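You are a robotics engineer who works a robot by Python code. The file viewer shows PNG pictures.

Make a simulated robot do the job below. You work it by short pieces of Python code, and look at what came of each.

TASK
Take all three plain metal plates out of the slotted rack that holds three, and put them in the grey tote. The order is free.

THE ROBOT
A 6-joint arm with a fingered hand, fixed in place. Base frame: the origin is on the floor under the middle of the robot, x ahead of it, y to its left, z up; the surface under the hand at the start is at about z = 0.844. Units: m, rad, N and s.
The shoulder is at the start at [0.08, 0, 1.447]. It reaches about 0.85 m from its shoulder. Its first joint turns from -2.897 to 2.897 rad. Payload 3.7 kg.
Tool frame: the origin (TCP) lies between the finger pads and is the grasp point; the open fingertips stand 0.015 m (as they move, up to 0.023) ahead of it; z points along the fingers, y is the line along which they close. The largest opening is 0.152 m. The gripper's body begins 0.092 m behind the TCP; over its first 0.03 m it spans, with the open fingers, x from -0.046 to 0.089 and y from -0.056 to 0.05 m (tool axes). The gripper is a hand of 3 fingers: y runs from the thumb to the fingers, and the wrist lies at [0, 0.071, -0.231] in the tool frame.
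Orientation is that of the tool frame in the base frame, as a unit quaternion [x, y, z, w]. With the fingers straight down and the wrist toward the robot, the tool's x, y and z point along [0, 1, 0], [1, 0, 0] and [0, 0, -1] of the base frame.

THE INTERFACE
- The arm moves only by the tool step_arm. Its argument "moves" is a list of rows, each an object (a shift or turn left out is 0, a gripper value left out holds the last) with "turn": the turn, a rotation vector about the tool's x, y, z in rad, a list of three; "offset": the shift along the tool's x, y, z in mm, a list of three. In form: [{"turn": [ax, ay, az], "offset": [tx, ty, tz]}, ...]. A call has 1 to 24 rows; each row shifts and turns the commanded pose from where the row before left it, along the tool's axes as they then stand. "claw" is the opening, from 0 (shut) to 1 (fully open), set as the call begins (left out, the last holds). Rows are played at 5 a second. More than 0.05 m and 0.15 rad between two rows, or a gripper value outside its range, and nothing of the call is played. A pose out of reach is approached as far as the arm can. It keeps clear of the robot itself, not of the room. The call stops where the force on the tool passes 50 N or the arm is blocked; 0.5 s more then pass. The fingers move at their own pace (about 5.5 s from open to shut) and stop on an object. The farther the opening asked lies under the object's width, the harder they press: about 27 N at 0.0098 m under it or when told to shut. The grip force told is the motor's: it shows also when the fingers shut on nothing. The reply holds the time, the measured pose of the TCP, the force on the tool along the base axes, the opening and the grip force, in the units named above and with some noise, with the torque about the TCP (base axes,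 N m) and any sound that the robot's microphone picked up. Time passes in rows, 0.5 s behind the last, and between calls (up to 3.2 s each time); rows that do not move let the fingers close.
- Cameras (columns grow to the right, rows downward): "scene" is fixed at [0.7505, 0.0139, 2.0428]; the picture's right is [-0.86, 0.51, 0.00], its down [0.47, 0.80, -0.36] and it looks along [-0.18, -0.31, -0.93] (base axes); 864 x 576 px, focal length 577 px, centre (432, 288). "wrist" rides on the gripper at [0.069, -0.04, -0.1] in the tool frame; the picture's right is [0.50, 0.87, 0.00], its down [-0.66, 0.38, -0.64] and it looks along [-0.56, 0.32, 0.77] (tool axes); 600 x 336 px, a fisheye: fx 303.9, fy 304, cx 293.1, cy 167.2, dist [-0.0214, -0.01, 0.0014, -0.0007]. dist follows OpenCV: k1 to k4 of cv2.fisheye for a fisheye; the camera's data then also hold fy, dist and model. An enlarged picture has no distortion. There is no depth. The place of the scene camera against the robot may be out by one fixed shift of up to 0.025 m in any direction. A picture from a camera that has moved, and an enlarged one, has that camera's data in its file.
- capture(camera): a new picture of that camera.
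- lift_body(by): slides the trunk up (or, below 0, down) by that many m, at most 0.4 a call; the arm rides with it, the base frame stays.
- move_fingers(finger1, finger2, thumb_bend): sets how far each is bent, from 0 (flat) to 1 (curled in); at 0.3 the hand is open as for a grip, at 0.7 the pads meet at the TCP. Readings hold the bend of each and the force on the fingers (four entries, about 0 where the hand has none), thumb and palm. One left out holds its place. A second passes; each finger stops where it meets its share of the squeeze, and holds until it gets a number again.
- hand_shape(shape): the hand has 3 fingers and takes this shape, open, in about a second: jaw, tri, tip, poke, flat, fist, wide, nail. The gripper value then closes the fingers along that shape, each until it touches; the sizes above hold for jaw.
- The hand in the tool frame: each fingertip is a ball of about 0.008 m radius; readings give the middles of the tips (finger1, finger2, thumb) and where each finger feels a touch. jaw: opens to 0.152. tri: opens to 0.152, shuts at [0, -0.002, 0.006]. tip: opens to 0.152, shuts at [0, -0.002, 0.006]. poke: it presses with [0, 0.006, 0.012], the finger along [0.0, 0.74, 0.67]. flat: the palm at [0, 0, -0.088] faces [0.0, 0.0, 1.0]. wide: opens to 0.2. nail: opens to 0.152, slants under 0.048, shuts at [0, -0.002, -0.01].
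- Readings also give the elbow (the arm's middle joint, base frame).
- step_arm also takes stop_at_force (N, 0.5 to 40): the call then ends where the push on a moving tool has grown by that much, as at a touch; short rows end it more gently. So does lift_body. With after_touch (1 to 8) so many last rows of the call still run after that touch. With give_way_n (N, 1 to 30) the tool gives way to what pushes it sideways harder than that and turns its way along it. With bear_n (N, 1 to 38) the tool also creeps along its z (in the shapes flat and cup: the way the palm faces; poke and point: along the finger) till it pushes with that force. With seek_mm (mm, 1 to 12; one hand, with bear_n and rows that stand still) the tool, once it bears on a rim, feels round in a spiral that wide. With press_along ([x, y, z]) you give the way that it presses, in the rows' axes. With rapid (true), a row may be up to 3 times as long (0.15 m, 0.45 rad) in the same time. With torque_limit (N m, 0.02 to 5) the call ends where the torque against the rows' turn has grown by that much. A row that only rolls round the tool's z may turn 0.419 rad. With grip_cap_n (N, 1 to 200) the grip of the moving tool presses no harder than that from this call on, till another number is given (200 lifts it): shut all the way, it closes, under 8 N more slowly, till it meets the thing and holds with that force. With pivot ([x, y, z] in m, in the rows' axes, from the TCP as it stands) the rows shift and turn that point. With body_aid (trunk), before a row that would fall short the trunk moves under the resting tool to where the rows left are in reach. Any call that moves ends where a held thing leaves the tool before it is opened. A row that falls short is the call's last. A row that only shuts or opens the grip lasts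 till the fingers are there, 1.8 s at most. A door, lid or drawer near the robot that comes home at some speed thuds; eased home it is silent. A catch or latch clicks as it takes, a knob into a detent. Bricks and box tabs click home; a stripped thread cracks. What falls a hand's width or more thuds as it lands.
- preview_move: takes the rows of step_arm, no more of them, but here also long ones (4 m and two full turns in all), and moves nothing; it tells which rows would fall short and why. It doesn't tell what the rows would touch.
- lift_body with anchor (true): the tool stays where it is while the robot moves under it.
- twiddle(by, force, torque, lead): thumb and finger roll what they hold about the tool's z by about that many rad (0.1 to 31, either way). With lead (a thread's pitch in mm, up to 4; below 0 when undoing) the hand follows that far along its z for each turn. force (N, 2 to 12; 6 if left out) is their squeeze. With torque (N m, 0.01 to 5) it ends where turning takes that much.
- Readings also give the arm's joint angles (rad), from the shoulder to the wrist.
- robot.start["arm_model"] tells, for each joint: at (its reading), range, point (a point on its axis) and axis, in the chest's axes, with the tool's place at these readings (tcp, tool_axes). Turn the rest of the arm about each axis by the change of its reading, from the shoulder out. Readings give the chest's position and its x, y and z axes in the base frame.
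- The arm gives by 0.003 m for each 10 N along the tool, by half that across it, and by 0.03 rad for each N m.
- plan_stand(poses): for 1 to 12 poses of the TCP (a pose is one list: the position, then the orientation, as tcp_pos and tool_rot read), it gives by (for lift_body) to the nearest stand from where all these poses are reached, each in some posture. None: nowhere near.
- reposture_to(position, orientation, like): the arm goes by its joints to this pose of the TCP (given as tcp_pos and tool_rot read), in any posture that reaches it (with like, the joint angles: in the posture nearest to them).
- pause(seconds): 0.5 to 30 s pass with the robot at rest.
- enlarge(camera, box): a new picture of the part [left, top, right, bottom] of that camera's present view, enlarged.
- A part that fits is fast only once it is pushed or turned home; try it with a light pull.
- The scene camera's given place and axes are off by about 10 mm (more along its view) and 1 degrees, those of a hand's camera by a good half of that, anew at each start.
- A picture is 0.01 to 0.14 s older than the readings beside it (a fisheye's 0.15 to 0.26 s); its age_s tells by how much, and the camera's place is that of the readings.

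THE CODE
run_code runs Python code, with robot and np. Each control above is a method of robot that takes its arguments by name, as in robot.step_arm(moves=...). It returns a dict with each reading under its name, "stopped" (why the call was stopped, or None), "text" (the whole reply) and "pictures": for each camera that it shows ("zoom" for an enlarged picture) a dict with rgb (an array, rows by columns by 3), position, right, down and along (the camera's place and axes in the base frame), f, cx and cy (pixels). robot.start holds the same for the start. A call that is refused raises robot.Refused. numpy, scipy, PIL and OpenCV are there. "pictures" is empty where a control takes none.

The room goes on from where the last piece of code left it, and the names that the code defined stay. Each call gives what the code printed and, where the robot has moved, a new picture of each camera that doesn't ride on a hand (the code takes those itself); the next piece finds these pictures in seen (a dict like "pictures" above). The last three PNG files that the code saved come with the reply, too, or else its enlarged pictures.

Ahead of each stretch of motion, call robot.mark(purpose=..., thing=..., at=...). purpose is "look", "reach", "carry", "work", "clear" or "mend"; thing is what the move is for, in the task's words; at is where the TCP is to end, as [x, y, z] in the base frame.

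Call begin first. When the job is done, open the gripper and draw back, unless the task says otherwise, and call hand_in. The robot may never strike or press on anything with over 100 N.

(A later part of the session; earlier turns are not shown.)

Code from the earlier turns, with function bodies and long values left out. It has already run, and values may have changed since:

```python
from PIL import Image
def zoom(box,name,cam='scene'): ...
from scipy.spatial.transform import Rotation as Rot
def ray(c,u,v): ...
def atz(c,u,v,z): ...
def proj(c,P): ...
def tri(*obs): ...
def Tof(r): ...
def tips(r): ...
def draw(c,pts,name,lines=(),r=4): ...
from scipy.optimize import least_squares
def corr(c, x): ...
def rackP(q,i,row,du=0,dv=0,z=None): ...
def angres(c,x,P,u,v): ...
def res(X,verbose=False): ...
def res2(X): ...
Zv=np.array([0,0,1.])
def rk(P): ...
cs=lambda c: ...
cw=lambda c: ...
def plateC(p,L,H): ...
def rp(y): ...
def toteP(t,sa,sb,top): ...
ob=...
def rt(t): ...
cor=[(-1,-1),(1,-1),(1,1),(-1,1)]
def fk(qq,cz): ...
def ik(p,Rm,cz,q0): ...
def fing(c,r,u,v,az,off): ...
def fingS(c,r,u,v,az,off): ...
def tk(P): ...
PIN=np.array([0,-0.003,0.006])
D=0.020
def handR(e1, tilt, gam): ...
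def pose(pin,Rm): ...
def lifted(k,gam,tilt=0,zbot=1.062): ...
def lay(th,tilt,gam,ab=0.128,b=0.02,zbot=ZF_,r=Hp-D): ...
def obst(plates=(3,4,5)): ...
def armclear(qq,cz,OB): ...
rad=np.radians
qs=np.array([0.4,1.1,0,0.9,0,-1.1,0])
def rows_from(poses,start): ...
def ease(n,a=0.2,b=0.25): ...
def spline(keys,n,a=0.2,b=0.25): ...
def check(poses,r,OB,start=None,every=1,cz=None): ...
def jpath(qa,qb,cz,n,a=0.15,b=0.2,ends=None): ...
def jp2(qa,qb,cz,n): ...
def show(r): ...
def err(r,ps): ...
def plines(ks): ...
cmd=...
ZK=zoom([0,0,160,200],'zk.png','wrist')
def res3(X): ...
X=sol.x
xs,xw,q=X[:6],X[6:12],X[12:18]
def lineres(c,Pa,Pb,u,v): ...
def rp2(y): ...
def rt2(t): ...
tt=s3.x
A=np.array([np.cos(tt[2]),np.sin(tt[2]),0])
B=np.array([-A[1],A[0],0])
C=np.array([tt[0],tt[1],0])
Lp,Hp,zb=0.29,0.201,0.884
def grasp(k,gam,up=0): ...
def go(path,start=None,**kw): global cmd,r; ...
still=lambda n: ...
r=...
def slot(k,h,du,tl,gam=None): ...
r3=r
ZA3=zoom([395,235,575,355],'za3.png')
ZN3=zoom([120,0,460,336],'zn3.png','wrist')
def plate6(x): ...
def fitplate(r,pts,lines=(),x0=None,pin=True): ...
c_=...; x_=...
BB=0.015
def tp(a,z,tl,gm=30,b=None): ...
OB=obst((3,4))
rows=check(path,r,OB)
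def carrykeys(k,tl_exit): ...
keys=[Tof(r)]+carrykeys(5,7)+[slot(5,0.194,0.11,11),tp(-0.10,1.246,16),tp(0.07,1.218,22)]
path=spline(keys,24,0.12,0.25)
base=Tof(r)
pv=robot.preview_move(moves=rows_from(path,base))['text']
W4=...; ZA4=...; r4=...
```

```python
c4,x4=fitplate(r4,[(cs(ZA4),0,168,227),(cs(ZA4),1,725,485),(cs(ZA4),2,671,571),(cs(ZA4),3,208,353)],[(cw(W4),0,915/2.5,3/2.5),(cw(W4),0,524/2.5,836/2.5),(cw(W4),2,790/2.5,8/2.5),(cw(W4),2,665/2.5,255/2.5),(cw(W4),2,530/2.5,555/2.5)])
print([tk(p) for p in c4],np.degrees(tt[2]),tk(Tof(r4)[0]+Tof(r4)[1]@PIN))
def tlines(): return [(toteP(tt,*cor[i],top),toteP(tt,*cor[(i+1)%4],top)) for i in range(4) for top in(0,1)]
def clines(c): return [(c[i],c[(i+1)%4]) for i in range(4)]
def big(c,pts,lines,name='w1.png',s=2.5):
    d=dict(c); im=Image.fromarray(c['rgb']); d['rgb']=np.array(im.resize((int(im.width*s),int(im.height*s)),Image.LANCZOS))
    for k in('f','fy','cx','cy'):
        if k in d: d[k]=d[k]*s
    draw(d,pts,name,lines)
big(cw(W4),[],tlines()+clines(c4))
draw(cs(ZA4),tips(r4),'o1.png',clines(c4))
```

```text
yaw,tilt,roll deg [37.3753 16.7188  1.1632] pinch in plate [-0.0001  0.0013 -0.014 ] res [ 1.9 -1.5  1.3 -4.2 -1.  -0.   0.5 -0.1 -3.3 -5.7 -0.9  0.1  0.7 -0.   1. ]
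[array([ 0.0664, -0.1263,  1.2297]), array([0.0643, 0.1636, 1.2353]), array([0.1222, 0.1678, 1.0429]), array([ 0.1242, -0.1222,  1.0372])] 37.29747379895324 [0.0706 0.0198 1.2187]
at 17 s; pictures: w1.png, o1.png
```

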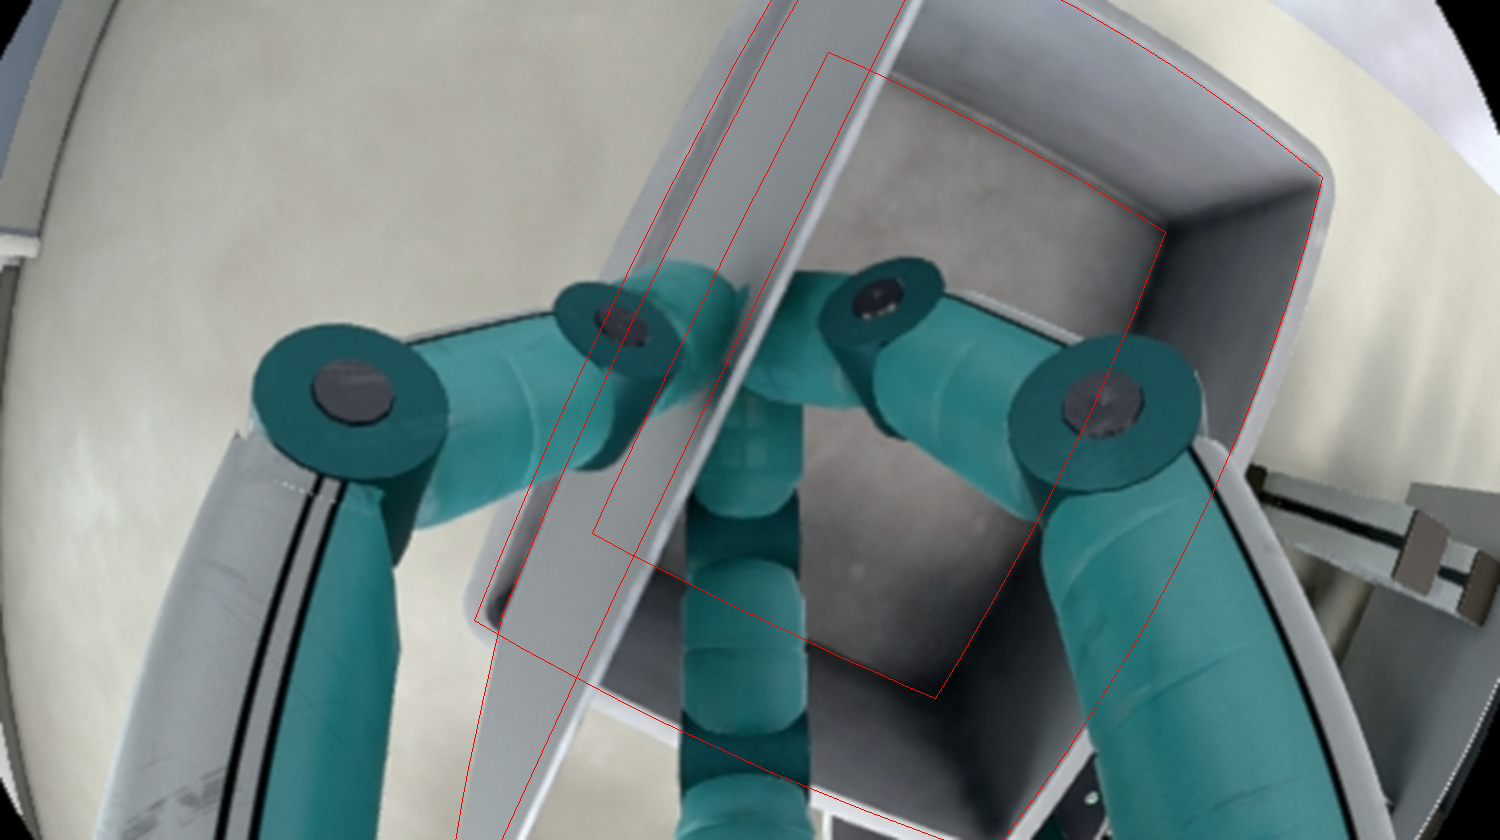

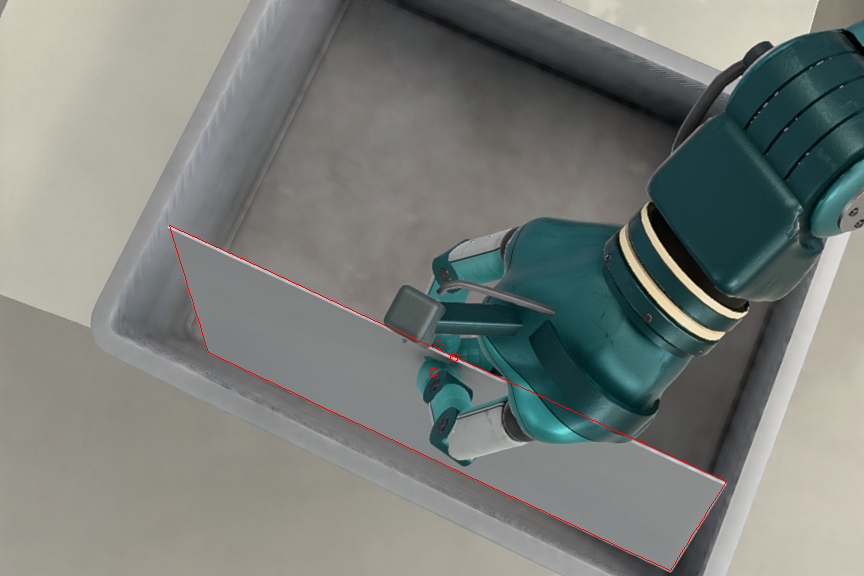

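```python
ZT1=zoom([270,0,550,200],'zt1.png','wrist'); big(cw(ZT1),[],[],'zt1.png',2)
ZT2=zoom([170,160,450,336],'zt2.png','wrist'); big(cw(ZT2),[],[],'zt2.png',2)
```

```text
zt1.png {'f': 392.6, 'cx': 33.5, 'cy': 454.5, 'rgb': (600, 600, 3)}
zt2.png {'f': 520.3, 'cx': 256.0, 'cy': 121.8, 'rgb': (600, 600, 3)}
at 17 s; pictures: zt1.png, zt2.png
```

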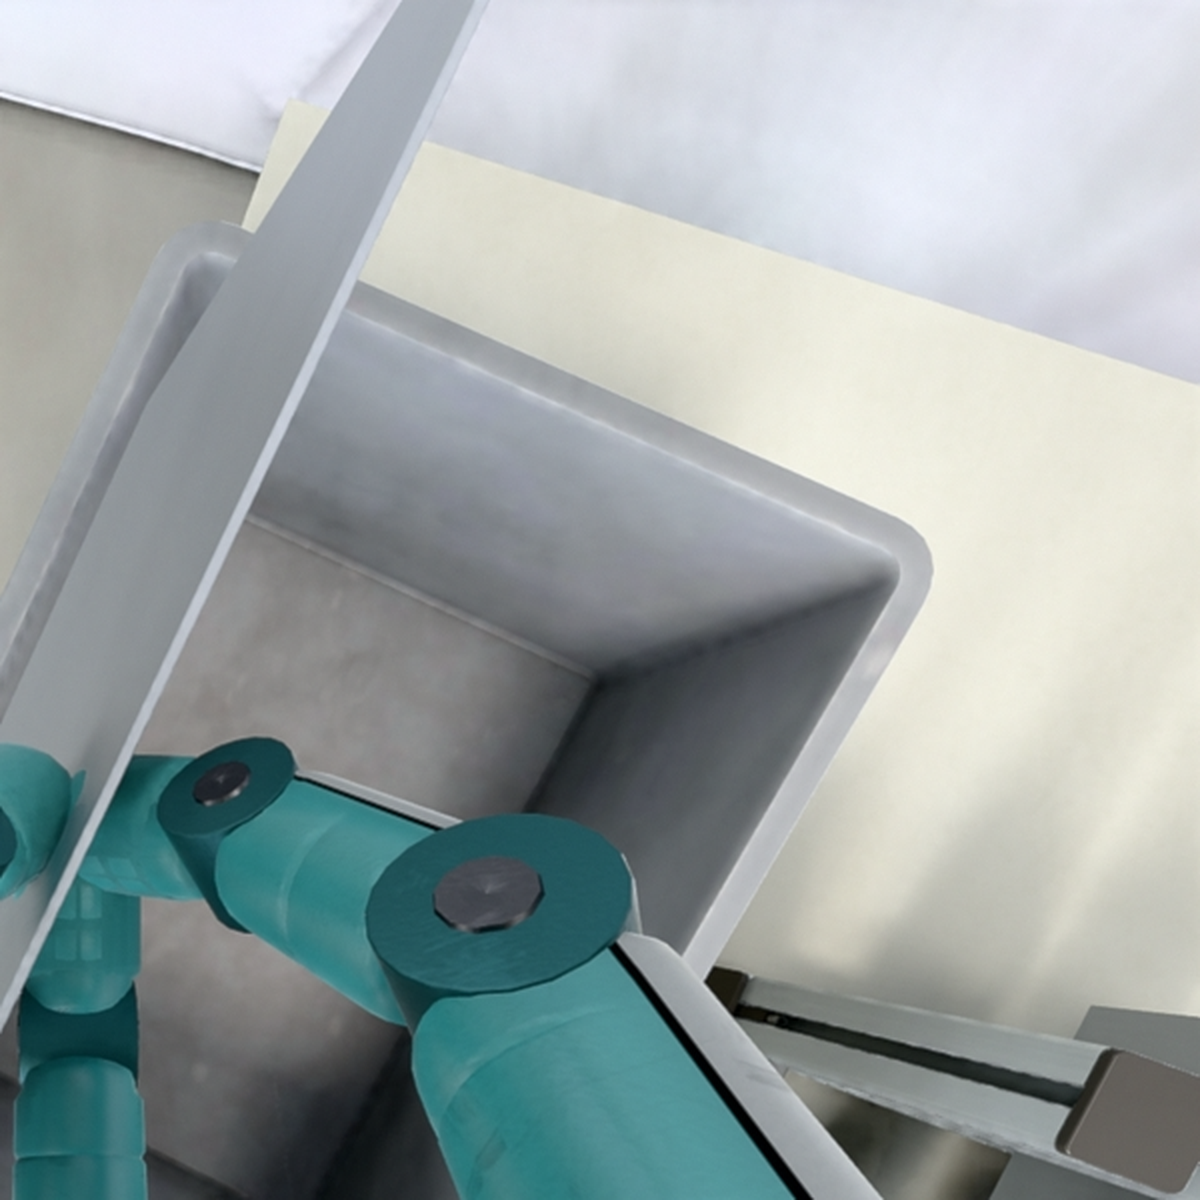

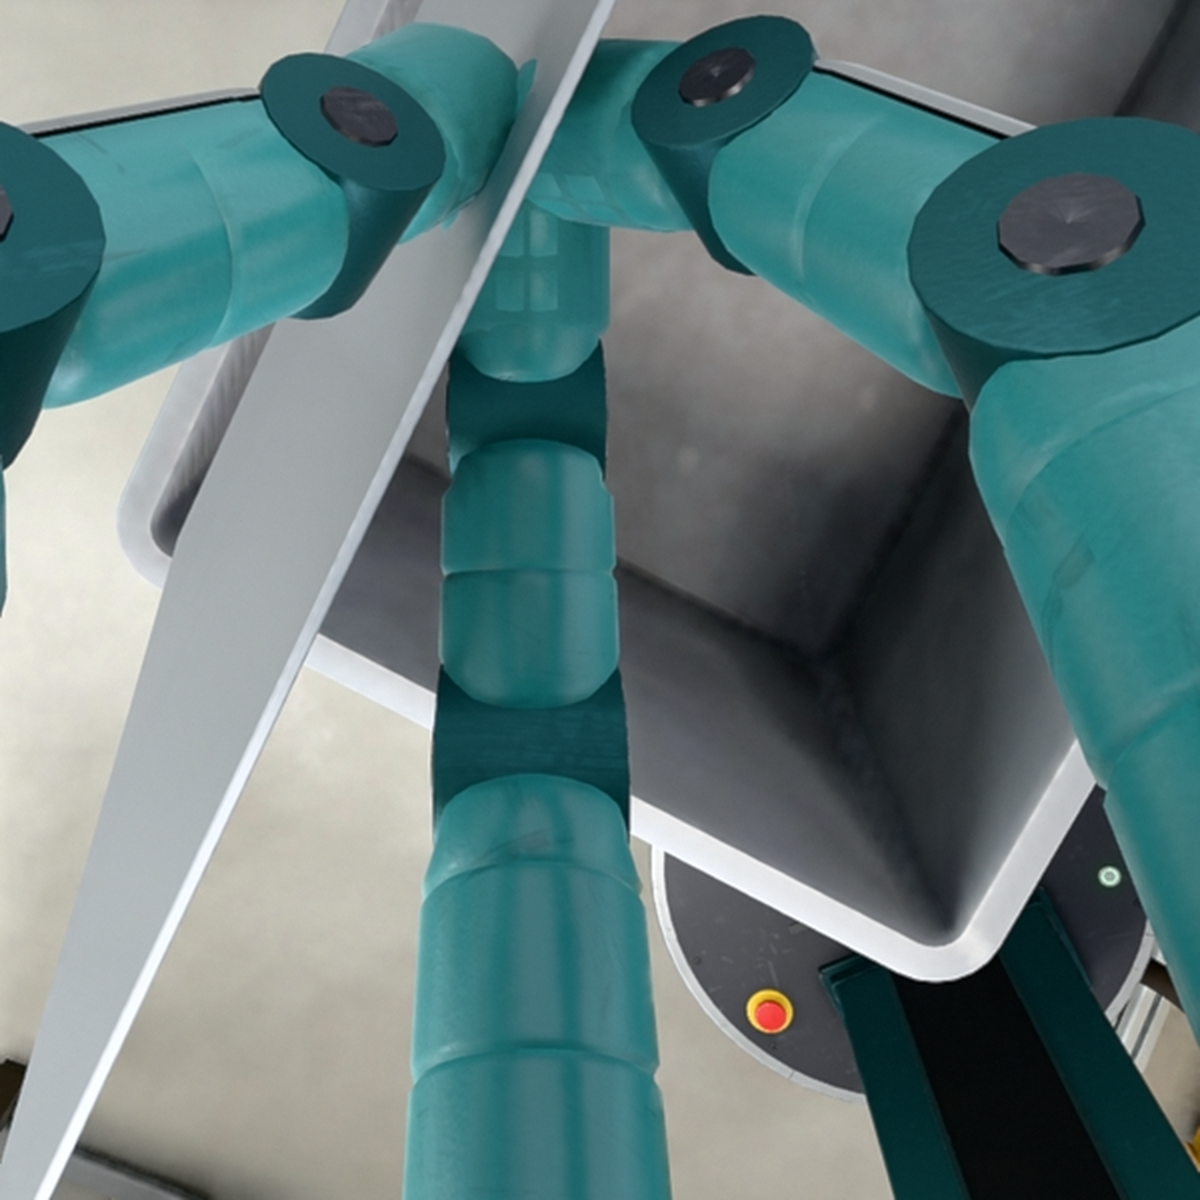

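```python
def LR(c,Pa,Pb,u,v): return lineres(c,Pa,Pb,u,v)
rimobs=[(ZT1,(1,-1),(1,1),(180,275)),(ZT1,(1,-1),(1,1),(20,630)),(ZT2,(1,-1),(1,1),(155,508)),(ZT2,(1,-1),(1,1),(228,345)),
(ZT1,(1,-1),(-1,-1),(350,310)),(ZT1,(1,-1),(-1,-1),(870,543)),(ZT1,(-1,-1),(-1,1),(890,600)),(ZT1,(-1,-1),(-1,1),(685,950)),
(ZT2,(-1,-1),(-1,1),(1075,742)),(ZT2,(-1,-1),(-1,1),(970,920)),(ZT2,(1,1),(-1,1),(320,634)),(ZT2,(1,1),(-1,1),(910,938))]
def resall(Y):
    X=Y[:24]; xs_,xw_=X[:6],X[6:12]; t=Y[24:31]; x4=Y[31:37]; x3=Y[37:43]; Lq,Hq=Y[43:45]
    global Lp,Hp; Lp,Hp=Lq,Hq
    S=lambda c:corr(c,xs_); Wc=lambda c:corr(c,xw_)
    o=list(res3(X))
    for c,sa,sb,top,u,v in ob: o+=list((proj(S(c),toteP(t,sa,sb,top))-(u,v))/c['f']/0.001)
    o+=[LR(Wc(ZK),toteP(t,-1,-1,1),toteP(t,-1,1,1),u,v)/0.004 for u,v in[(287,0),(130,350),(22,598)]]
    o+=[LR(Wc(c),toteP(t,*a,1),toteP(t,*b,1),uv[0]/2,uv[1]/2)/0.003 for c,a,b,uv in rimobs]
    o+=list(angres(ZT1,xw_,toteP(t,-1,-1,0),592/2,684/2)/0.004)
    c,M=plate6(x4); n=M[:,0]*0.00075
    for i,u,v,sg in[(0,168,227,0),(1,725,485,0),(2,671,571,1),(3,208,353,1)]: o+=list(angres(ZA4,xs_,c[i]+sg*n,u,v)/0.0007)
    o+=[LR(Wc(cam),c[i]+sg*n,c[(i+1)%4]+sg*n,u/2,v/2)/0.003 for cam,i,u,v,sg in[(ZT1,0,482,2,0),(ZT1,0,245,503,0),(ZT2,0,312,632,0),(ZT2,0,48,1195,0),(ZT1,3,400,2,1),(ZT1,3,253,233,1),(ZT1,2,3,718,1),(ZT2,2,272,325,1),(ZT2,1,163,587,1),(ZT2,1,20,1090,1)]]
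    p,Rm=Tof(r4); d=M.T@(p+Rm@[0,-0.0025,0.0055]-x4[:3]); o+=[d[0]/0.001]
    c,M=plate6(x3); n=M[:,0]*0.00075
    for i,u,v,sg in[(0,57,171,0),(1,812,390,0),(2,734,492,1),(3,99,304,1)]: o+=list(angres(ZA3,xs_,c[i]+sg*n,u,v)/0.0007)
    o+=[LR(Wc(ZN3),c[i]+sg*n,c[(i+1)%4]+sg*n,u,v)/0.004 for i,u,v,sg in[(0,452,0,0),(0,184,598,0),(2,208,238,1),(1,132,460,1),(1,128,595,1)]]
    p,Rm=Tof(r3); d=M.T@(p+Rm@[0,-0.0025,0.0055]-x3[:3]); o+=[d[0]/0.001]
    return np.array(o)
Y0=np.r_[X,tt,x4,x_,0.29,0.2]
sa=least_squares(resall,Y0,x_scale=0.01,loss='soft_l1'); Y=sa.x; resall(Y)
print(sa.fun.round(1)); print(Y[:24]-X); print('tote',Y[24:31],'plate',Y[43:])
X=Y[:24]; xs,xw,q=X[:6],X[6:12],X[12:18]; tt=Y[24:31]
U=np.array([np.cos(q[2]),np.sin(q[2]),0]);V=np.array([-U[1],U[0],0]);O=np.array([q[0],q[1],0])
A=np.array([np.cos(tt[2]),np.sin(tt[2]),0]);B=np.array([-A[1],A[0],0]);C=np.array([tt[0],tt[1],0]); ZR=0.848+tt[5]
for xx,rr_ in((Y[37:43],r3),(Y[31:37],r4)):
    c4,M=plate6(xx); p,Rm=Tof(rr_); print(np.degrees(xx[3:]),M.T@(p+Rm@PIN-xx[:3]),[tk(p_) for p_ in c4],tk(p+Rm@PIN))
```

```text
[ 0.1  0.2 -0.3  0.1  0.   0.3 -0.3 -0.2 -0.4 -0.2 -0.5  0.2  0.8 -0.4 -0.3 -0.1  0.4 -0.2 -0.2 -0.5 -0.  -0.5  0.6 -0.4 -0.4 -0.5  0.   0.3 -0.5
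 -0.1  0.5  0.4  1.   0.5  0.4  0.5 -0.3  0.3 -0.9 -1.5 -0.  -0.1  0.4 -1.1 -0.2  0.1  0.4 -0.   0.2 -0.2  0.  -0.1 -0.1  0.1 -0.1 -0.3 -0.2  0.3
  0.2  0.3 -0.2 -0.1  0.3  0.3 -0.   0.3  0.4 -0.8 -1.  -0.8 -0.1 -1.3 -1.  -0.3  0.3  2.  -0.8  0.3  0.5 -0.3 -0.6 -0.3 -0.  -0.6 -1.5  0.4 -0.5
  0.9 -0.9  1.2 -2.5 -0.6 -0.4 -0.7 -1.1 -0.1 -0.1 -0.1  0.7 -0.4  0.2 -0.   0.1 -0.6  1.   0.4 -1.8 -0.1 -0.1  0.2 -0.2  0.2 -1.  -0.3  0.3 -0.6
 -0.2 -0.2  0.2 -0.2  0.2 -0.1 -0.2  0.2  0.7  0.2 -0.3 -0.5  2.  -0.1 -0.2  0.6 -0.3  0.2  0.2 -0.4 -0.8 -0.1 -0.4 -0.1 -0.7  0.2  0.1  0.1 -0.1
 -0.5  0.3  1.1 -0.3  0.8  0.  -0.3  1.2 -2.   0.7 -0.6  3.2  0.4]
[-0.0003 -0.0035  0.002  -0.0021 -0.0005  0.0021 -0.0014 -0.0018  0.0016 -0.0023  0.0037  0.0076  0.0001 -0.0005 -0.0026 -0.0001 -0.0001 -0.0007
  0.0006 -0.0073 -0.0007 -0.0003  0.0001  0.0001]
tote [ 0.7774 -0.1073  0.6482  0.2629  0.3614  0.1773  0.006 ] plate [0.2885 0.1971]
[43.0879 -5.9122  0.5775] [ 0.0008  0.0011 -0.0181] [array([-0.2979, -0.1164,  1.1054]), array([-0.3275,  0.1705,  1.1083]), array([-0.3479,  0.1704,  0.9122]), array([-0.3183, -0.1166,  0.9094])] [-0.3138  0.0282  1.0888]
[37.3868 16.6768  1.2556] [ 0.0006  0.0025 -0.0198] [array([ 0.0668, -0.125 ,  1.2344]), array([0.0637, 0.1635, 1.2405]), array([0.1202, 0.168 , 1.0517]), array([ 0.1233, -0.1204,  1.0456])] [0.0715 0.0222 1.2187]
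at 17 s; pictures: none, as the robot has not moved
```

```python
Lp,Hp=0.289,0.198; RP=0.179
def pinp(r): p,Rm=Tof(r); return tk(p+Rm@PIN)
go(spline([Tof(r),tp(0.074,1.16,22,b=0.014)],5,0.3,0.3)); print(pinp(r))
if r['stopped'] is None and r['contact_force'][2]<-4.5:
    r=robot.lift_body(by=-0.122); show(r); print(pinp(r))
    if r['stopped'] is None and r['contact_force'][2]<-4.5:
        go(spline([Tof(r),tp(0.076,1.010,22,b=0.014)],8,0,0),stop_at_force=4.5); print(pinp(r))
r5=r; W5=robot.capture(camera='wrist')['pictures']['wrist']; big(cw(W5),[],tlines())
ZA5=zoom([250,420,510,576],'za5.png')
```

```text
{'time': 18.6, 'stopped': None, 'tcp_pos': [0.8231, -0.0521, 1.1644], 'tool_rot': [0.827, -0.467, 0.308, -0.052], 'contact_force': [0.0, 0.0, -7.3], 'wrist_torque': [-0.1, 0.15, 0.03], 'width': 0.0008, 'grasp_force': 27.0, 'bend': [0.71, 0.71, 0.69], 'finger forces': [0.0, 0.0, 0.0, 0.1, 26.6, 0.0], 'fingertips': [[0.005, 0.0029, 0.0045], [-0.0063, 0.003, 0.0053], [0.0005, -0.0091, 0.0058]], 'joint angles': [0.079, 0.97, 0.0, 0.887, 0.422, -0.733, 2.182], 'chest position': [0.0017, -0.0005, 1.4465]}
pose err mm [ 0.7458 -0.1757  0.706 ] rot [-0.0018 -0.0025  0.0014]
>> touch: [-, -, [-0.0001, -0.0039, 0.0059]]
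[0.0745 0.0134 1.1607]
{'time': 20.7, 'stopped': None, 'tcp_pos': [0.8232, -0.0515, 1.0427], 'tool_rot': [0.827, -0.467, 0.309, -0.051], 'contact_force': [-0.1, -0.1, -6.7], 'wrist_torque': [-0.08, 0.18, -0.03], 'width': 0.0008, 'grasp_force': 26.5, 'bend': [0.71, 0.71, 0.69], 'finger forces': [0.0, 0.0, 0.1, 0.1, 26.9, 0.0], 'fingertips': [[0.005, 0.0029, 0.0045], [-0.0063, 0.003, 0.0053], [0.0005, -0.0091, 0.0058]], 'joint angles': [0.079, 0.972, 0.0, 0.888, 0.421, -0.735, 2.183], 'chest position': [0.0016, -0.0003, 1.3258]}
[0.0749 0.0138 1.039 ]
{'time': 22.4, 'stopped': "stopped in row 1: the force on the tool changed by as much as was asked; the commanded pose now lies on the row's line, as far along as the tool got", 'tcp_pos': [0.8223, -0.0519, 1.0234], 'tool_rot': [0.827, -0.467, 0.309, -0.051], 'contact_force': [1.1, 0.7, -4.8], 'wrist_torque': [-0.08, 0.12, -0.02], 'width': 0.0009, 'grasp_force': 27.4, 'bend': [0.71, 0.71, 0.69], 'finger forces': [0.1, 0.0, 0.1, 0.0, 26.3, 0.0], 'fingertips': [[0.005, 0.0029, 0.0045], [-0.0053, 0.003, 0.0057], [0.0005, -0.0091, 0.0058]], 'joint angles': [0.08, 0.956, 0.0, 0.846, 0.452, -0.684, 2.143], 'chest position': [0.0012, -0.0001, 1.3257]}
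pose err mm [-1.6486 -1.1831  9.706 ] rot [-0.0025  0.0001  0.0007]
>> touch: [-, -, [0.0004, -0.0046, 0.006]]
[0.074  0.014  1.0197]
za5.png {'f': 1917.3, 'cx': 604.8, 'cy': -381.0, 'rgb': (576, 864, 3)}
at 22 s; pictures: scene, w1.png, za5.png
```

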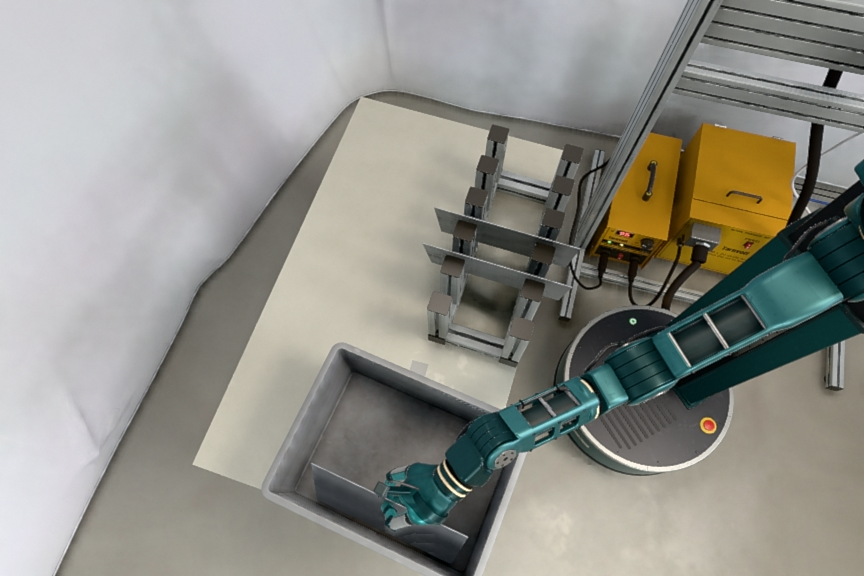

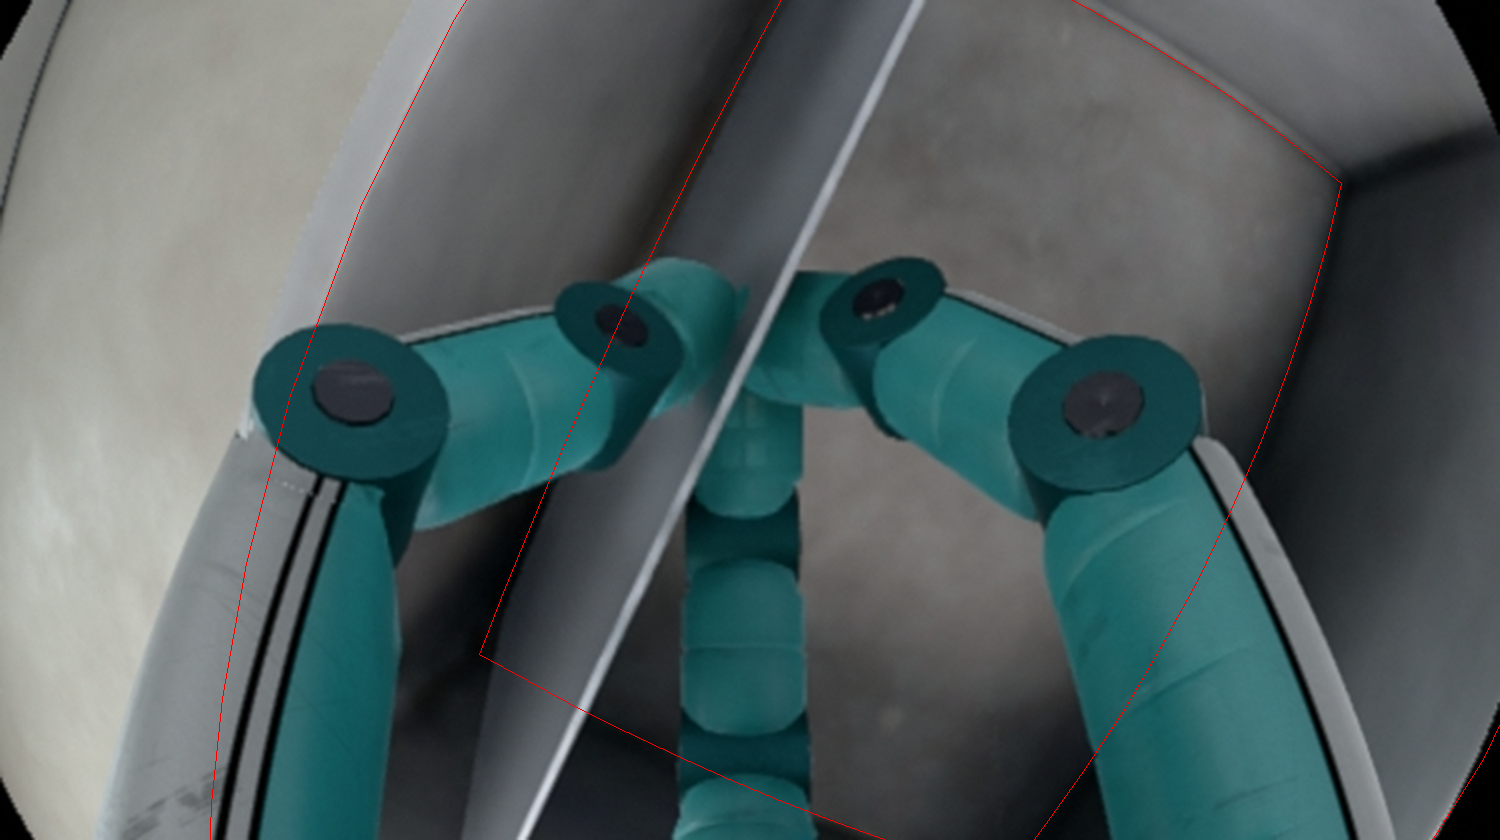

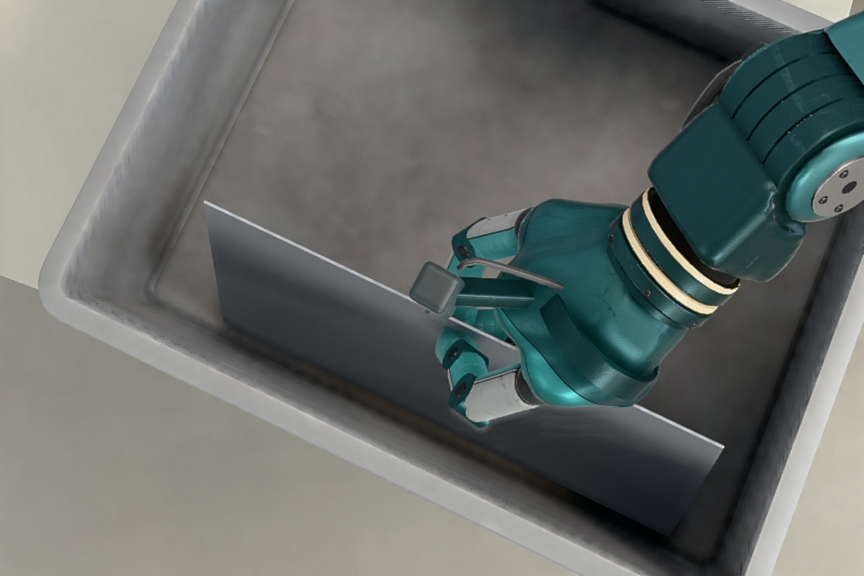

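```python
def arcpose(th,tl,gm,ab,zf,R_,b=0.014): return tp(ab-R_*np.sin(rad(th)),zf+R_*np.cos(rad(th)),tl,gm,b)
pp=pinp(r); ab=pp[0]+RP*np.sin(rad(16.7)); zf=pp[2]-RP*np.cos(rad(16.7)); print(ab,zf)
path=[arcpose(16.7+(43-16.7)*t,22+2*t,30,ab,zf,RP-0.0015*min(1,3*t)) for t in ease(8,0.25,0.3)]
check(path,r,OB,every=4)
go(path); print(pinp(r))
if r['stopped'] is None:
    r=robot.move_fingers(thumb_bend=0.3); print(r['text'])
r6=r; W6=robot.capture(camera='wrist')['pictures']['wrist']; big(cw(W6),[],tlines())
ZA6=zoom([250,400,530,576],'za6.png')
```

```text
0.12539695874691065 0.8482454078592451
0 [ 0.819 -0.054  1.022] [ 0.09  0.94  0.88  0.46 -0.69  2.14] err 0.000 clr 0.075 step 4 0.004
4 [ 0.783 -0.082  0.998] [ 0.15  0.77  1.11  0.51 -0.77  2.11] err 0.000 clr 0.055 step 13 0.006
7 [ 0.767 -0.094  0.982] [ 0.18  0.71  1.18  0.56 -0.77  2.06] err 0.000 clr 0.042 step 4 0.002
{'time': 24.4, 'stopped': None, 'tcp_pos': [0.7655, -0.0939, 0.9844], 'tool_rot': [0.82, -0.469, 0.32, -0.074], 'contact_force': [-0.3, -2.6, -0.3], 'wrist_torque': [0.21, -0.21, -0.09], 'width': 0.0012, 'grasp_force': 27.5, 'bend': [0.71, 0.71, 0.69], 'finger forces': [47.2, 0.1, 0.0, 0.0, 37.5, 0.0], 'fingertips': [[0.0058, 0.0033, 0.0049], [-0.0053, 0.003, 0.0057], [0.0005, -0.0091, 0.0058]], 'joint angles': [0.182, 0.702, 0.0, 1.185, 0.574, -0.77, 2.059], 'chest position': [-0.0009, -0.0008, 1.3257]}
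pose err mm [-1.2227  0.1541  2.8126] rot [0.0151 0.0014 0.0062]
>> touch: [[0.0038, 0.0002, 0.0047], -, [-0.0012, -0.0044, 0.0073]]
[0.0035 0.0149 0.981 ]
time: 25.6
tcp_pos: [0.7654, -0.0941, 0.9835]
tool_rot: [0.821, -0.469, 0.318, -0.07]
contact_force: [-1.3, 0.1, -3.2]
mean force: [-1.15, -0.6, -1.9]
wrist_torque: [0.01, 0.0, -0.01]
width: 0.0654
grasp_force: 1.6
shape: fingers
bend: [0.7, 0.7, 0.34]
finger forces: [3.9, 0.1, 0.1, 0.1, 0.1, 0.1]
fingertips: [[0.007, 0.0038, 0.0064], [-0.0062, 0.0048, 0.006], [0.0004, -0.076, 0.0089]]
touch: [[0.0069, 0.0007, 0.0038], -, -]
joint angles: [0.18, 0.705, 0.0, 1.182, 0.569, -0.775, 2.059]
elbow: [0.3244, -0.0414, 1.0908]
trunk travel left (down, up): [-0.686, 0.154]
chest position: [-0.0006, -0.0003, 1.3257]
chest axes: [[1.0, 0.0002, -0.0003], [-0.0002, 1.0, 0.0001], [0.0003, -0.0001, 1.0]]
za6.png {'f': 1780.3, 'cx': 561.6, 'cy': -312.7, 'rgb': (576, 864, 3)}
at 26 s; pictures: scene, w1.png, za6.png
```

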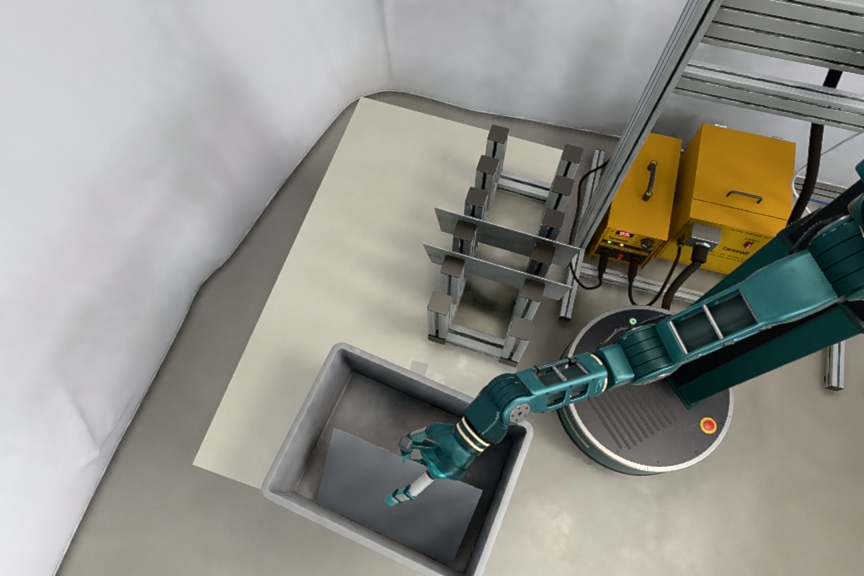

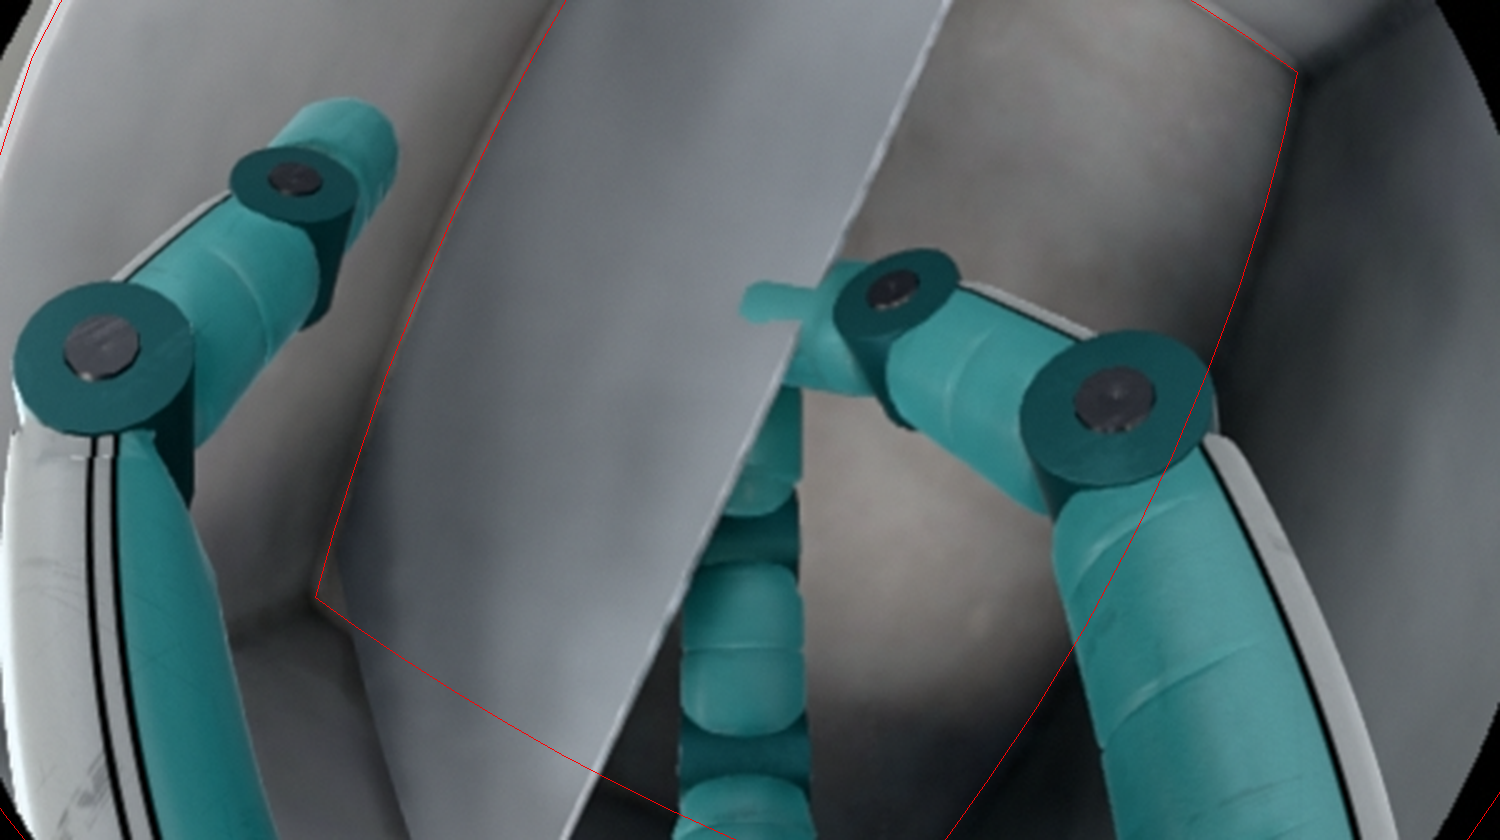

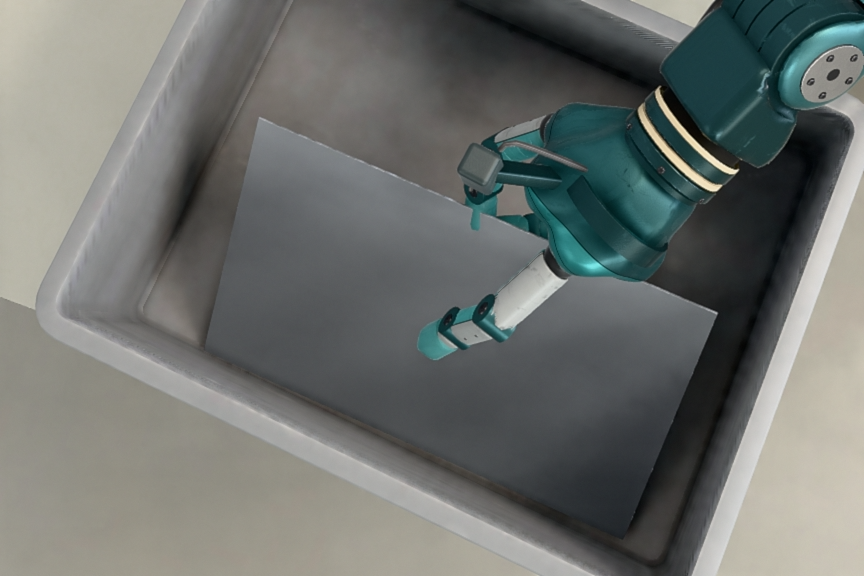

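```python
p6,R6=Tof(r6)
c6,x6=fitplate(r6,[(cs(ZA6),0,259,117),(cs(ZA6),1,718,312),(cs(ZA6),2,623,538),(cs(ZA6),3,204,348)],[(cw(W6),0,947/2.5,2/2.5),(cw(W6),0,850/2.5,215/2.5),(cw(W6),0,565/2.5,837/2.5)],x0=np.r_[p6,tt[2],0.75,0],pin=False)
print([tk(p) for p in c6]); M=plate6(x6)[1]
for t in tips(r6): print(M.T@(t-x6[:3]))
F1=np.array([[0.007,0.004,0.006],[0.026*.866,0.013,-0.010],[0.043*.866,0.0215,-0.040]]); F2=F1*[-1,1,1]
FP=np.vstack([np.linspace(F[i],F[i+1],25) for F in(F1,F2) for i in(0,1)])
def rest(ps,ab,zf,FP=FP,rf=0.0087):
    p,Rm=ps; Q=np.array([tk(p+Rm@f) for f in FP]); d=ab-Q[:,0]; h=Q[:,2]-zf
    for th in np.arange(20,90.1,0.1):
        e=np.array([np.sin(rad(th)),np.cos(rad(th))]); s=np.clip(d*e[0]+h*e[1],0,Hp)
        dist=np.hypot(d-s*e[0],h-s*e[1])
        if dist.min()<rf: break
    i=dist.argmin(); T=tk(p+Rm@[0,-0.084,0.006]); tc=-(ab-T[0])*e[1]+(T[2]-zf)*e[0]-0.009
    L=np.array([tk(p+Rm@(np.array([0,0,-0.146])+s_*np.array([0,0.643,-0.766]))) for s_ in np.linspace(0,0.11,23)])
    lc=np.hypot(L[:,0]+0.1375,L[:,2]-ZR).min()-0.04
    pc_=min(tk(p+Rm@[0,0.05,z_])[0]+0.137 if tk(p+Rm@[-0.03,0.05,z_])[2]<ZR+0.005 else 0.1 for z_ in(-0.09,-0.11,-0.13))
    return 'th %.1f contact %d edge above ball %.4f edge h %.3f thumb %.4f link %.3f palm %.3f'%(th,i,Hp*e[1]-h[0],Hp*e[1],tc,lc,pc_)
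print(rest(Tof(r6),0.1255,0.848))
def laypath(ab,zf,n=12,th0=43,th1=76.5,R1=0.1915,tl0=24,g0=30,b=0.014):
    out=[]
    for t in ease(n,0.25,0.3):
        out.append(arcpose(th0+(th1-th0)*t,tl0+(3-tl0)*t**1.25,g0+(20-g0)*t,ab,zf,0.1795+(R1-0.1795)*t**1.5,b))
    return out
for ps in laypath(0.1255,0.848): print(tk(ps[0]+ps[1]@PIN),rest(ps,0.1255,0.848))
print(rest(ps,0.132,0.848)); print(rest(ps,0.122,0.848))
```

```text
yaw,tilt,roll deg [38.518  43.8244 -0.141 ] pinch in plate [-0.0033  0.0063 -0.0167] res [-0.3 -0.2 -0.3  1.1  0.6 -0.5 -0.4  0.5  0.1  0.8 -0.1]
[array([-0.0038, -0.1357,  0.995 ]), array([-0.0102,  0.1532,  0.9945]), array([0.1268, 0.156 , 0.8517]), array([ 0.1333, -0.1329,  0.8522])]
[-0.0082 -0.0003 -0.0125]
[-0.011   0.0113 -0.0183]
[ 0.0654  0.0025 -0.0443]
th 41.9 contact 0 edge above ball 0.0151 edge h 0.147 thumb 0.0655 link 0.059 palm 0.058
[0.0009 0.014  0.9773] th 42.9 contact 0 edge above ball 0.0154 edge h 0.145 thumb 0.0643 link 0.058 palm 0.056
[-0.0038  0.014   0.973 ] th 44.9 contact 0 edge above ball 0.0149 edge h 0.140 thumb 0.0628 link 0.054 palm 0.052
[-0.0109  0.014   0.9661] th 47.7 contact 12 edge above ball 0.0146 edge h 0.133 thumb 0.0592 link 0.050 palm 0.039
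[-0.019   0.014   0.9577] th 51.0 contact 12 edge above ball 0.0143 edge h 0.125 thumb 0.0543 link 0.045 palm 0.034
[-0.0268  0.014   0.9487] th 54.2 contact 12 edge above ball 0.0142 edge h 0.116 thumb 0.0484 link 0.039 palm 0.029
[-0.0341  0.014   0.9394] th 57.6 contact 11 edge above ball 0.0137 edge h 0.106 thumb 0.0421 link 0.034 palm 0.025
[-0.041   0.014   0.9295] th 60.9 contact 11 edge above ball 0.0135 edge h 0.096 thumb 0.0349 link 0.029 palm 0.018
[-0.0475  0.014   0.9192] th 64.4 contact 10 edge above ball 0.0128 edge h 0.086 thumb 0.0273 link 0.024 palm 0.016
[-0.0532  0.014   0.9088] th 67.8 contact 10 edge above ball 0.0124 edge h 0.075 thumb 0.0193 link 0.020 palm 0.016
[-0.0572  0.014   0.9007] th 70.4 contact 9 edge above ball 0.0119 edge h 0.066 thumb 0.0131 link 0.017 palm 0.016
[-0.0596  0.014   0.8953] th 72.2 contact 9 edge above ball 0.0113 edge h 0.061 thumb 0.0091 link 0.015 palm 0.016
[-0.0607  0.014   0.8927] th 73.0 contact 9 edge above ball 0.0112 edge h 0.058 thumb 0.0070 link 0.014 palm 0.017
th 75.5 contact 0 edge above ball 0.0028 edge h 0.050 thumb 0.0104 link 0.014 palm 0.017
th 71.7 contact 14 edge above ball 0.0154 edge h 0.062 thumb 0.0055 link 0.014 palm 0.017
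at 26 s; pictures: none, as the robot has not moved
```

```python
def blend(path,cur,first):
    d=cur[0]-first[0]; n=len(path)
    return [(p+d*max(0,1-(i+1)/(0.6*n)),Rm) for i,(p,Rm) in enumerate(path)]
path=blend(laypath(0.129,0.848,R1=0.191,th1=77),Tof(r),arcpose(43,24,30,0.129,0.848,0.1795))
for a_ in(0.126,0.129,0.132): print(rest(path[5],a_,0.848),'|',rest(path[-1],a_,0.848))
rows=check(path,r,OB,every=4); pv=robot.preview_move(moves=rows)['text']; print(pv)
if 'would fall short' not in pv:
    go(path); print(pinp(r))
r7=r; W7=robot.capture(camera='wrist')['pictures']['wrist']; big(cw(W7),[],tlines())
ZA7=zoom([250,360,560,576],'za7.png')
```

```text
th 57.2 contact 14 edge above ball 0.0155 edge h 0.107 thumb 0.0418 link 0.035 palm 0.027 | th 72.2 contact 14 edge above ball 0.0155 edge h 0.061 thumb 0.0047 link 0.015 palm 0.020
th 57.9 contact 11 edge above ball 0.0135 edge h 0.105 thumb 0.0418 link 0.035 palm 0.027 | th 73.3 contact 10 edge above ball 0.0119 edge h 0.057 thumb 0.0060 link 0.015 palm 0.020
th 58.6 contact 8 edge above ball 0.0114 edge h 0.103 thumb 0.0418 link 0.035 palm 0.027 | th 74.4 contact 5 edge above ball 0.0083 edge h 0.053 thumb 0.0074 link 0.015 palm 0.020
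0 [ 0.764 -0.095  0.981] [ 0.18  0.7   1.19  0.56 -0.79  2.07] err 0.000 clr 0.042 step 3 0.013
4 [ 0.744 -0.111  0.953] [ 0.21  0.71  1.14  0.54 -0.89  2.05] err 0.000 clr 0.024 step 11 0.043
8 [ 0.725 -0.127  0.912] [ 0.22  0.78  0.96  0.47 -0.97  2.04] err 0.000 clr 0.004 step 12 0.050
11 [ 0.72  -0.131  0.896] [ 0.22  0.83  0.84  0.44 -0.96  2.03] err 0.000 clr -0.001 step 3 0.012
every row is in reach
fingertips at the last pose, as now bent (base frame): [[0.724, -0.14, 0.89], [0.717, -0.13, 0.887], [0.785, -0.087, 0.89]]
{'time': 28.3, 'stopped': None, 'tcp_pos': [0.7205, -0.132, 0.8957], 'tool_rot': [0.879, -0.443, 0.167, 0.054], 'contact_force': [-1.9, -1.8, -3.3], 'wrist_torque': [0.04, 0.01, -0.03], 'width': 0.0784, 'grasp_force': 2.5, 'bend': [0.69, 0.7, 0.31], 'finger forces': [4.1, 0.0, 0.0, 0.0, 0.0, 0.0], 'fingertips': [[0.0082, 0.0048, 0.0074], [-0.0062, 0.0048, 0.006], [-0.0006, -0.0883, 0.0053]], 'joint angles': [0.218, 0.836, 0.0, 0.817, 0.44, -0.953, 2.032], 'chest position': [-0.0007, -0.0007, 1.3257]}
pose err mm [ 0.9442 -1.0372 -0.7391] rot [0.0001 0.0001 0.0018]
>> touch: [[0.0071, 0.0, 0.0046], -, -]
[-0.057   0.0126  0.8902]
za7.png {'f': 1538.6, 'cx': 504.0, 'cy': -192.0, 'rgb': (576, 864, 3)}
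at 28 s; pictures: scene, w1.png, za7.png
```

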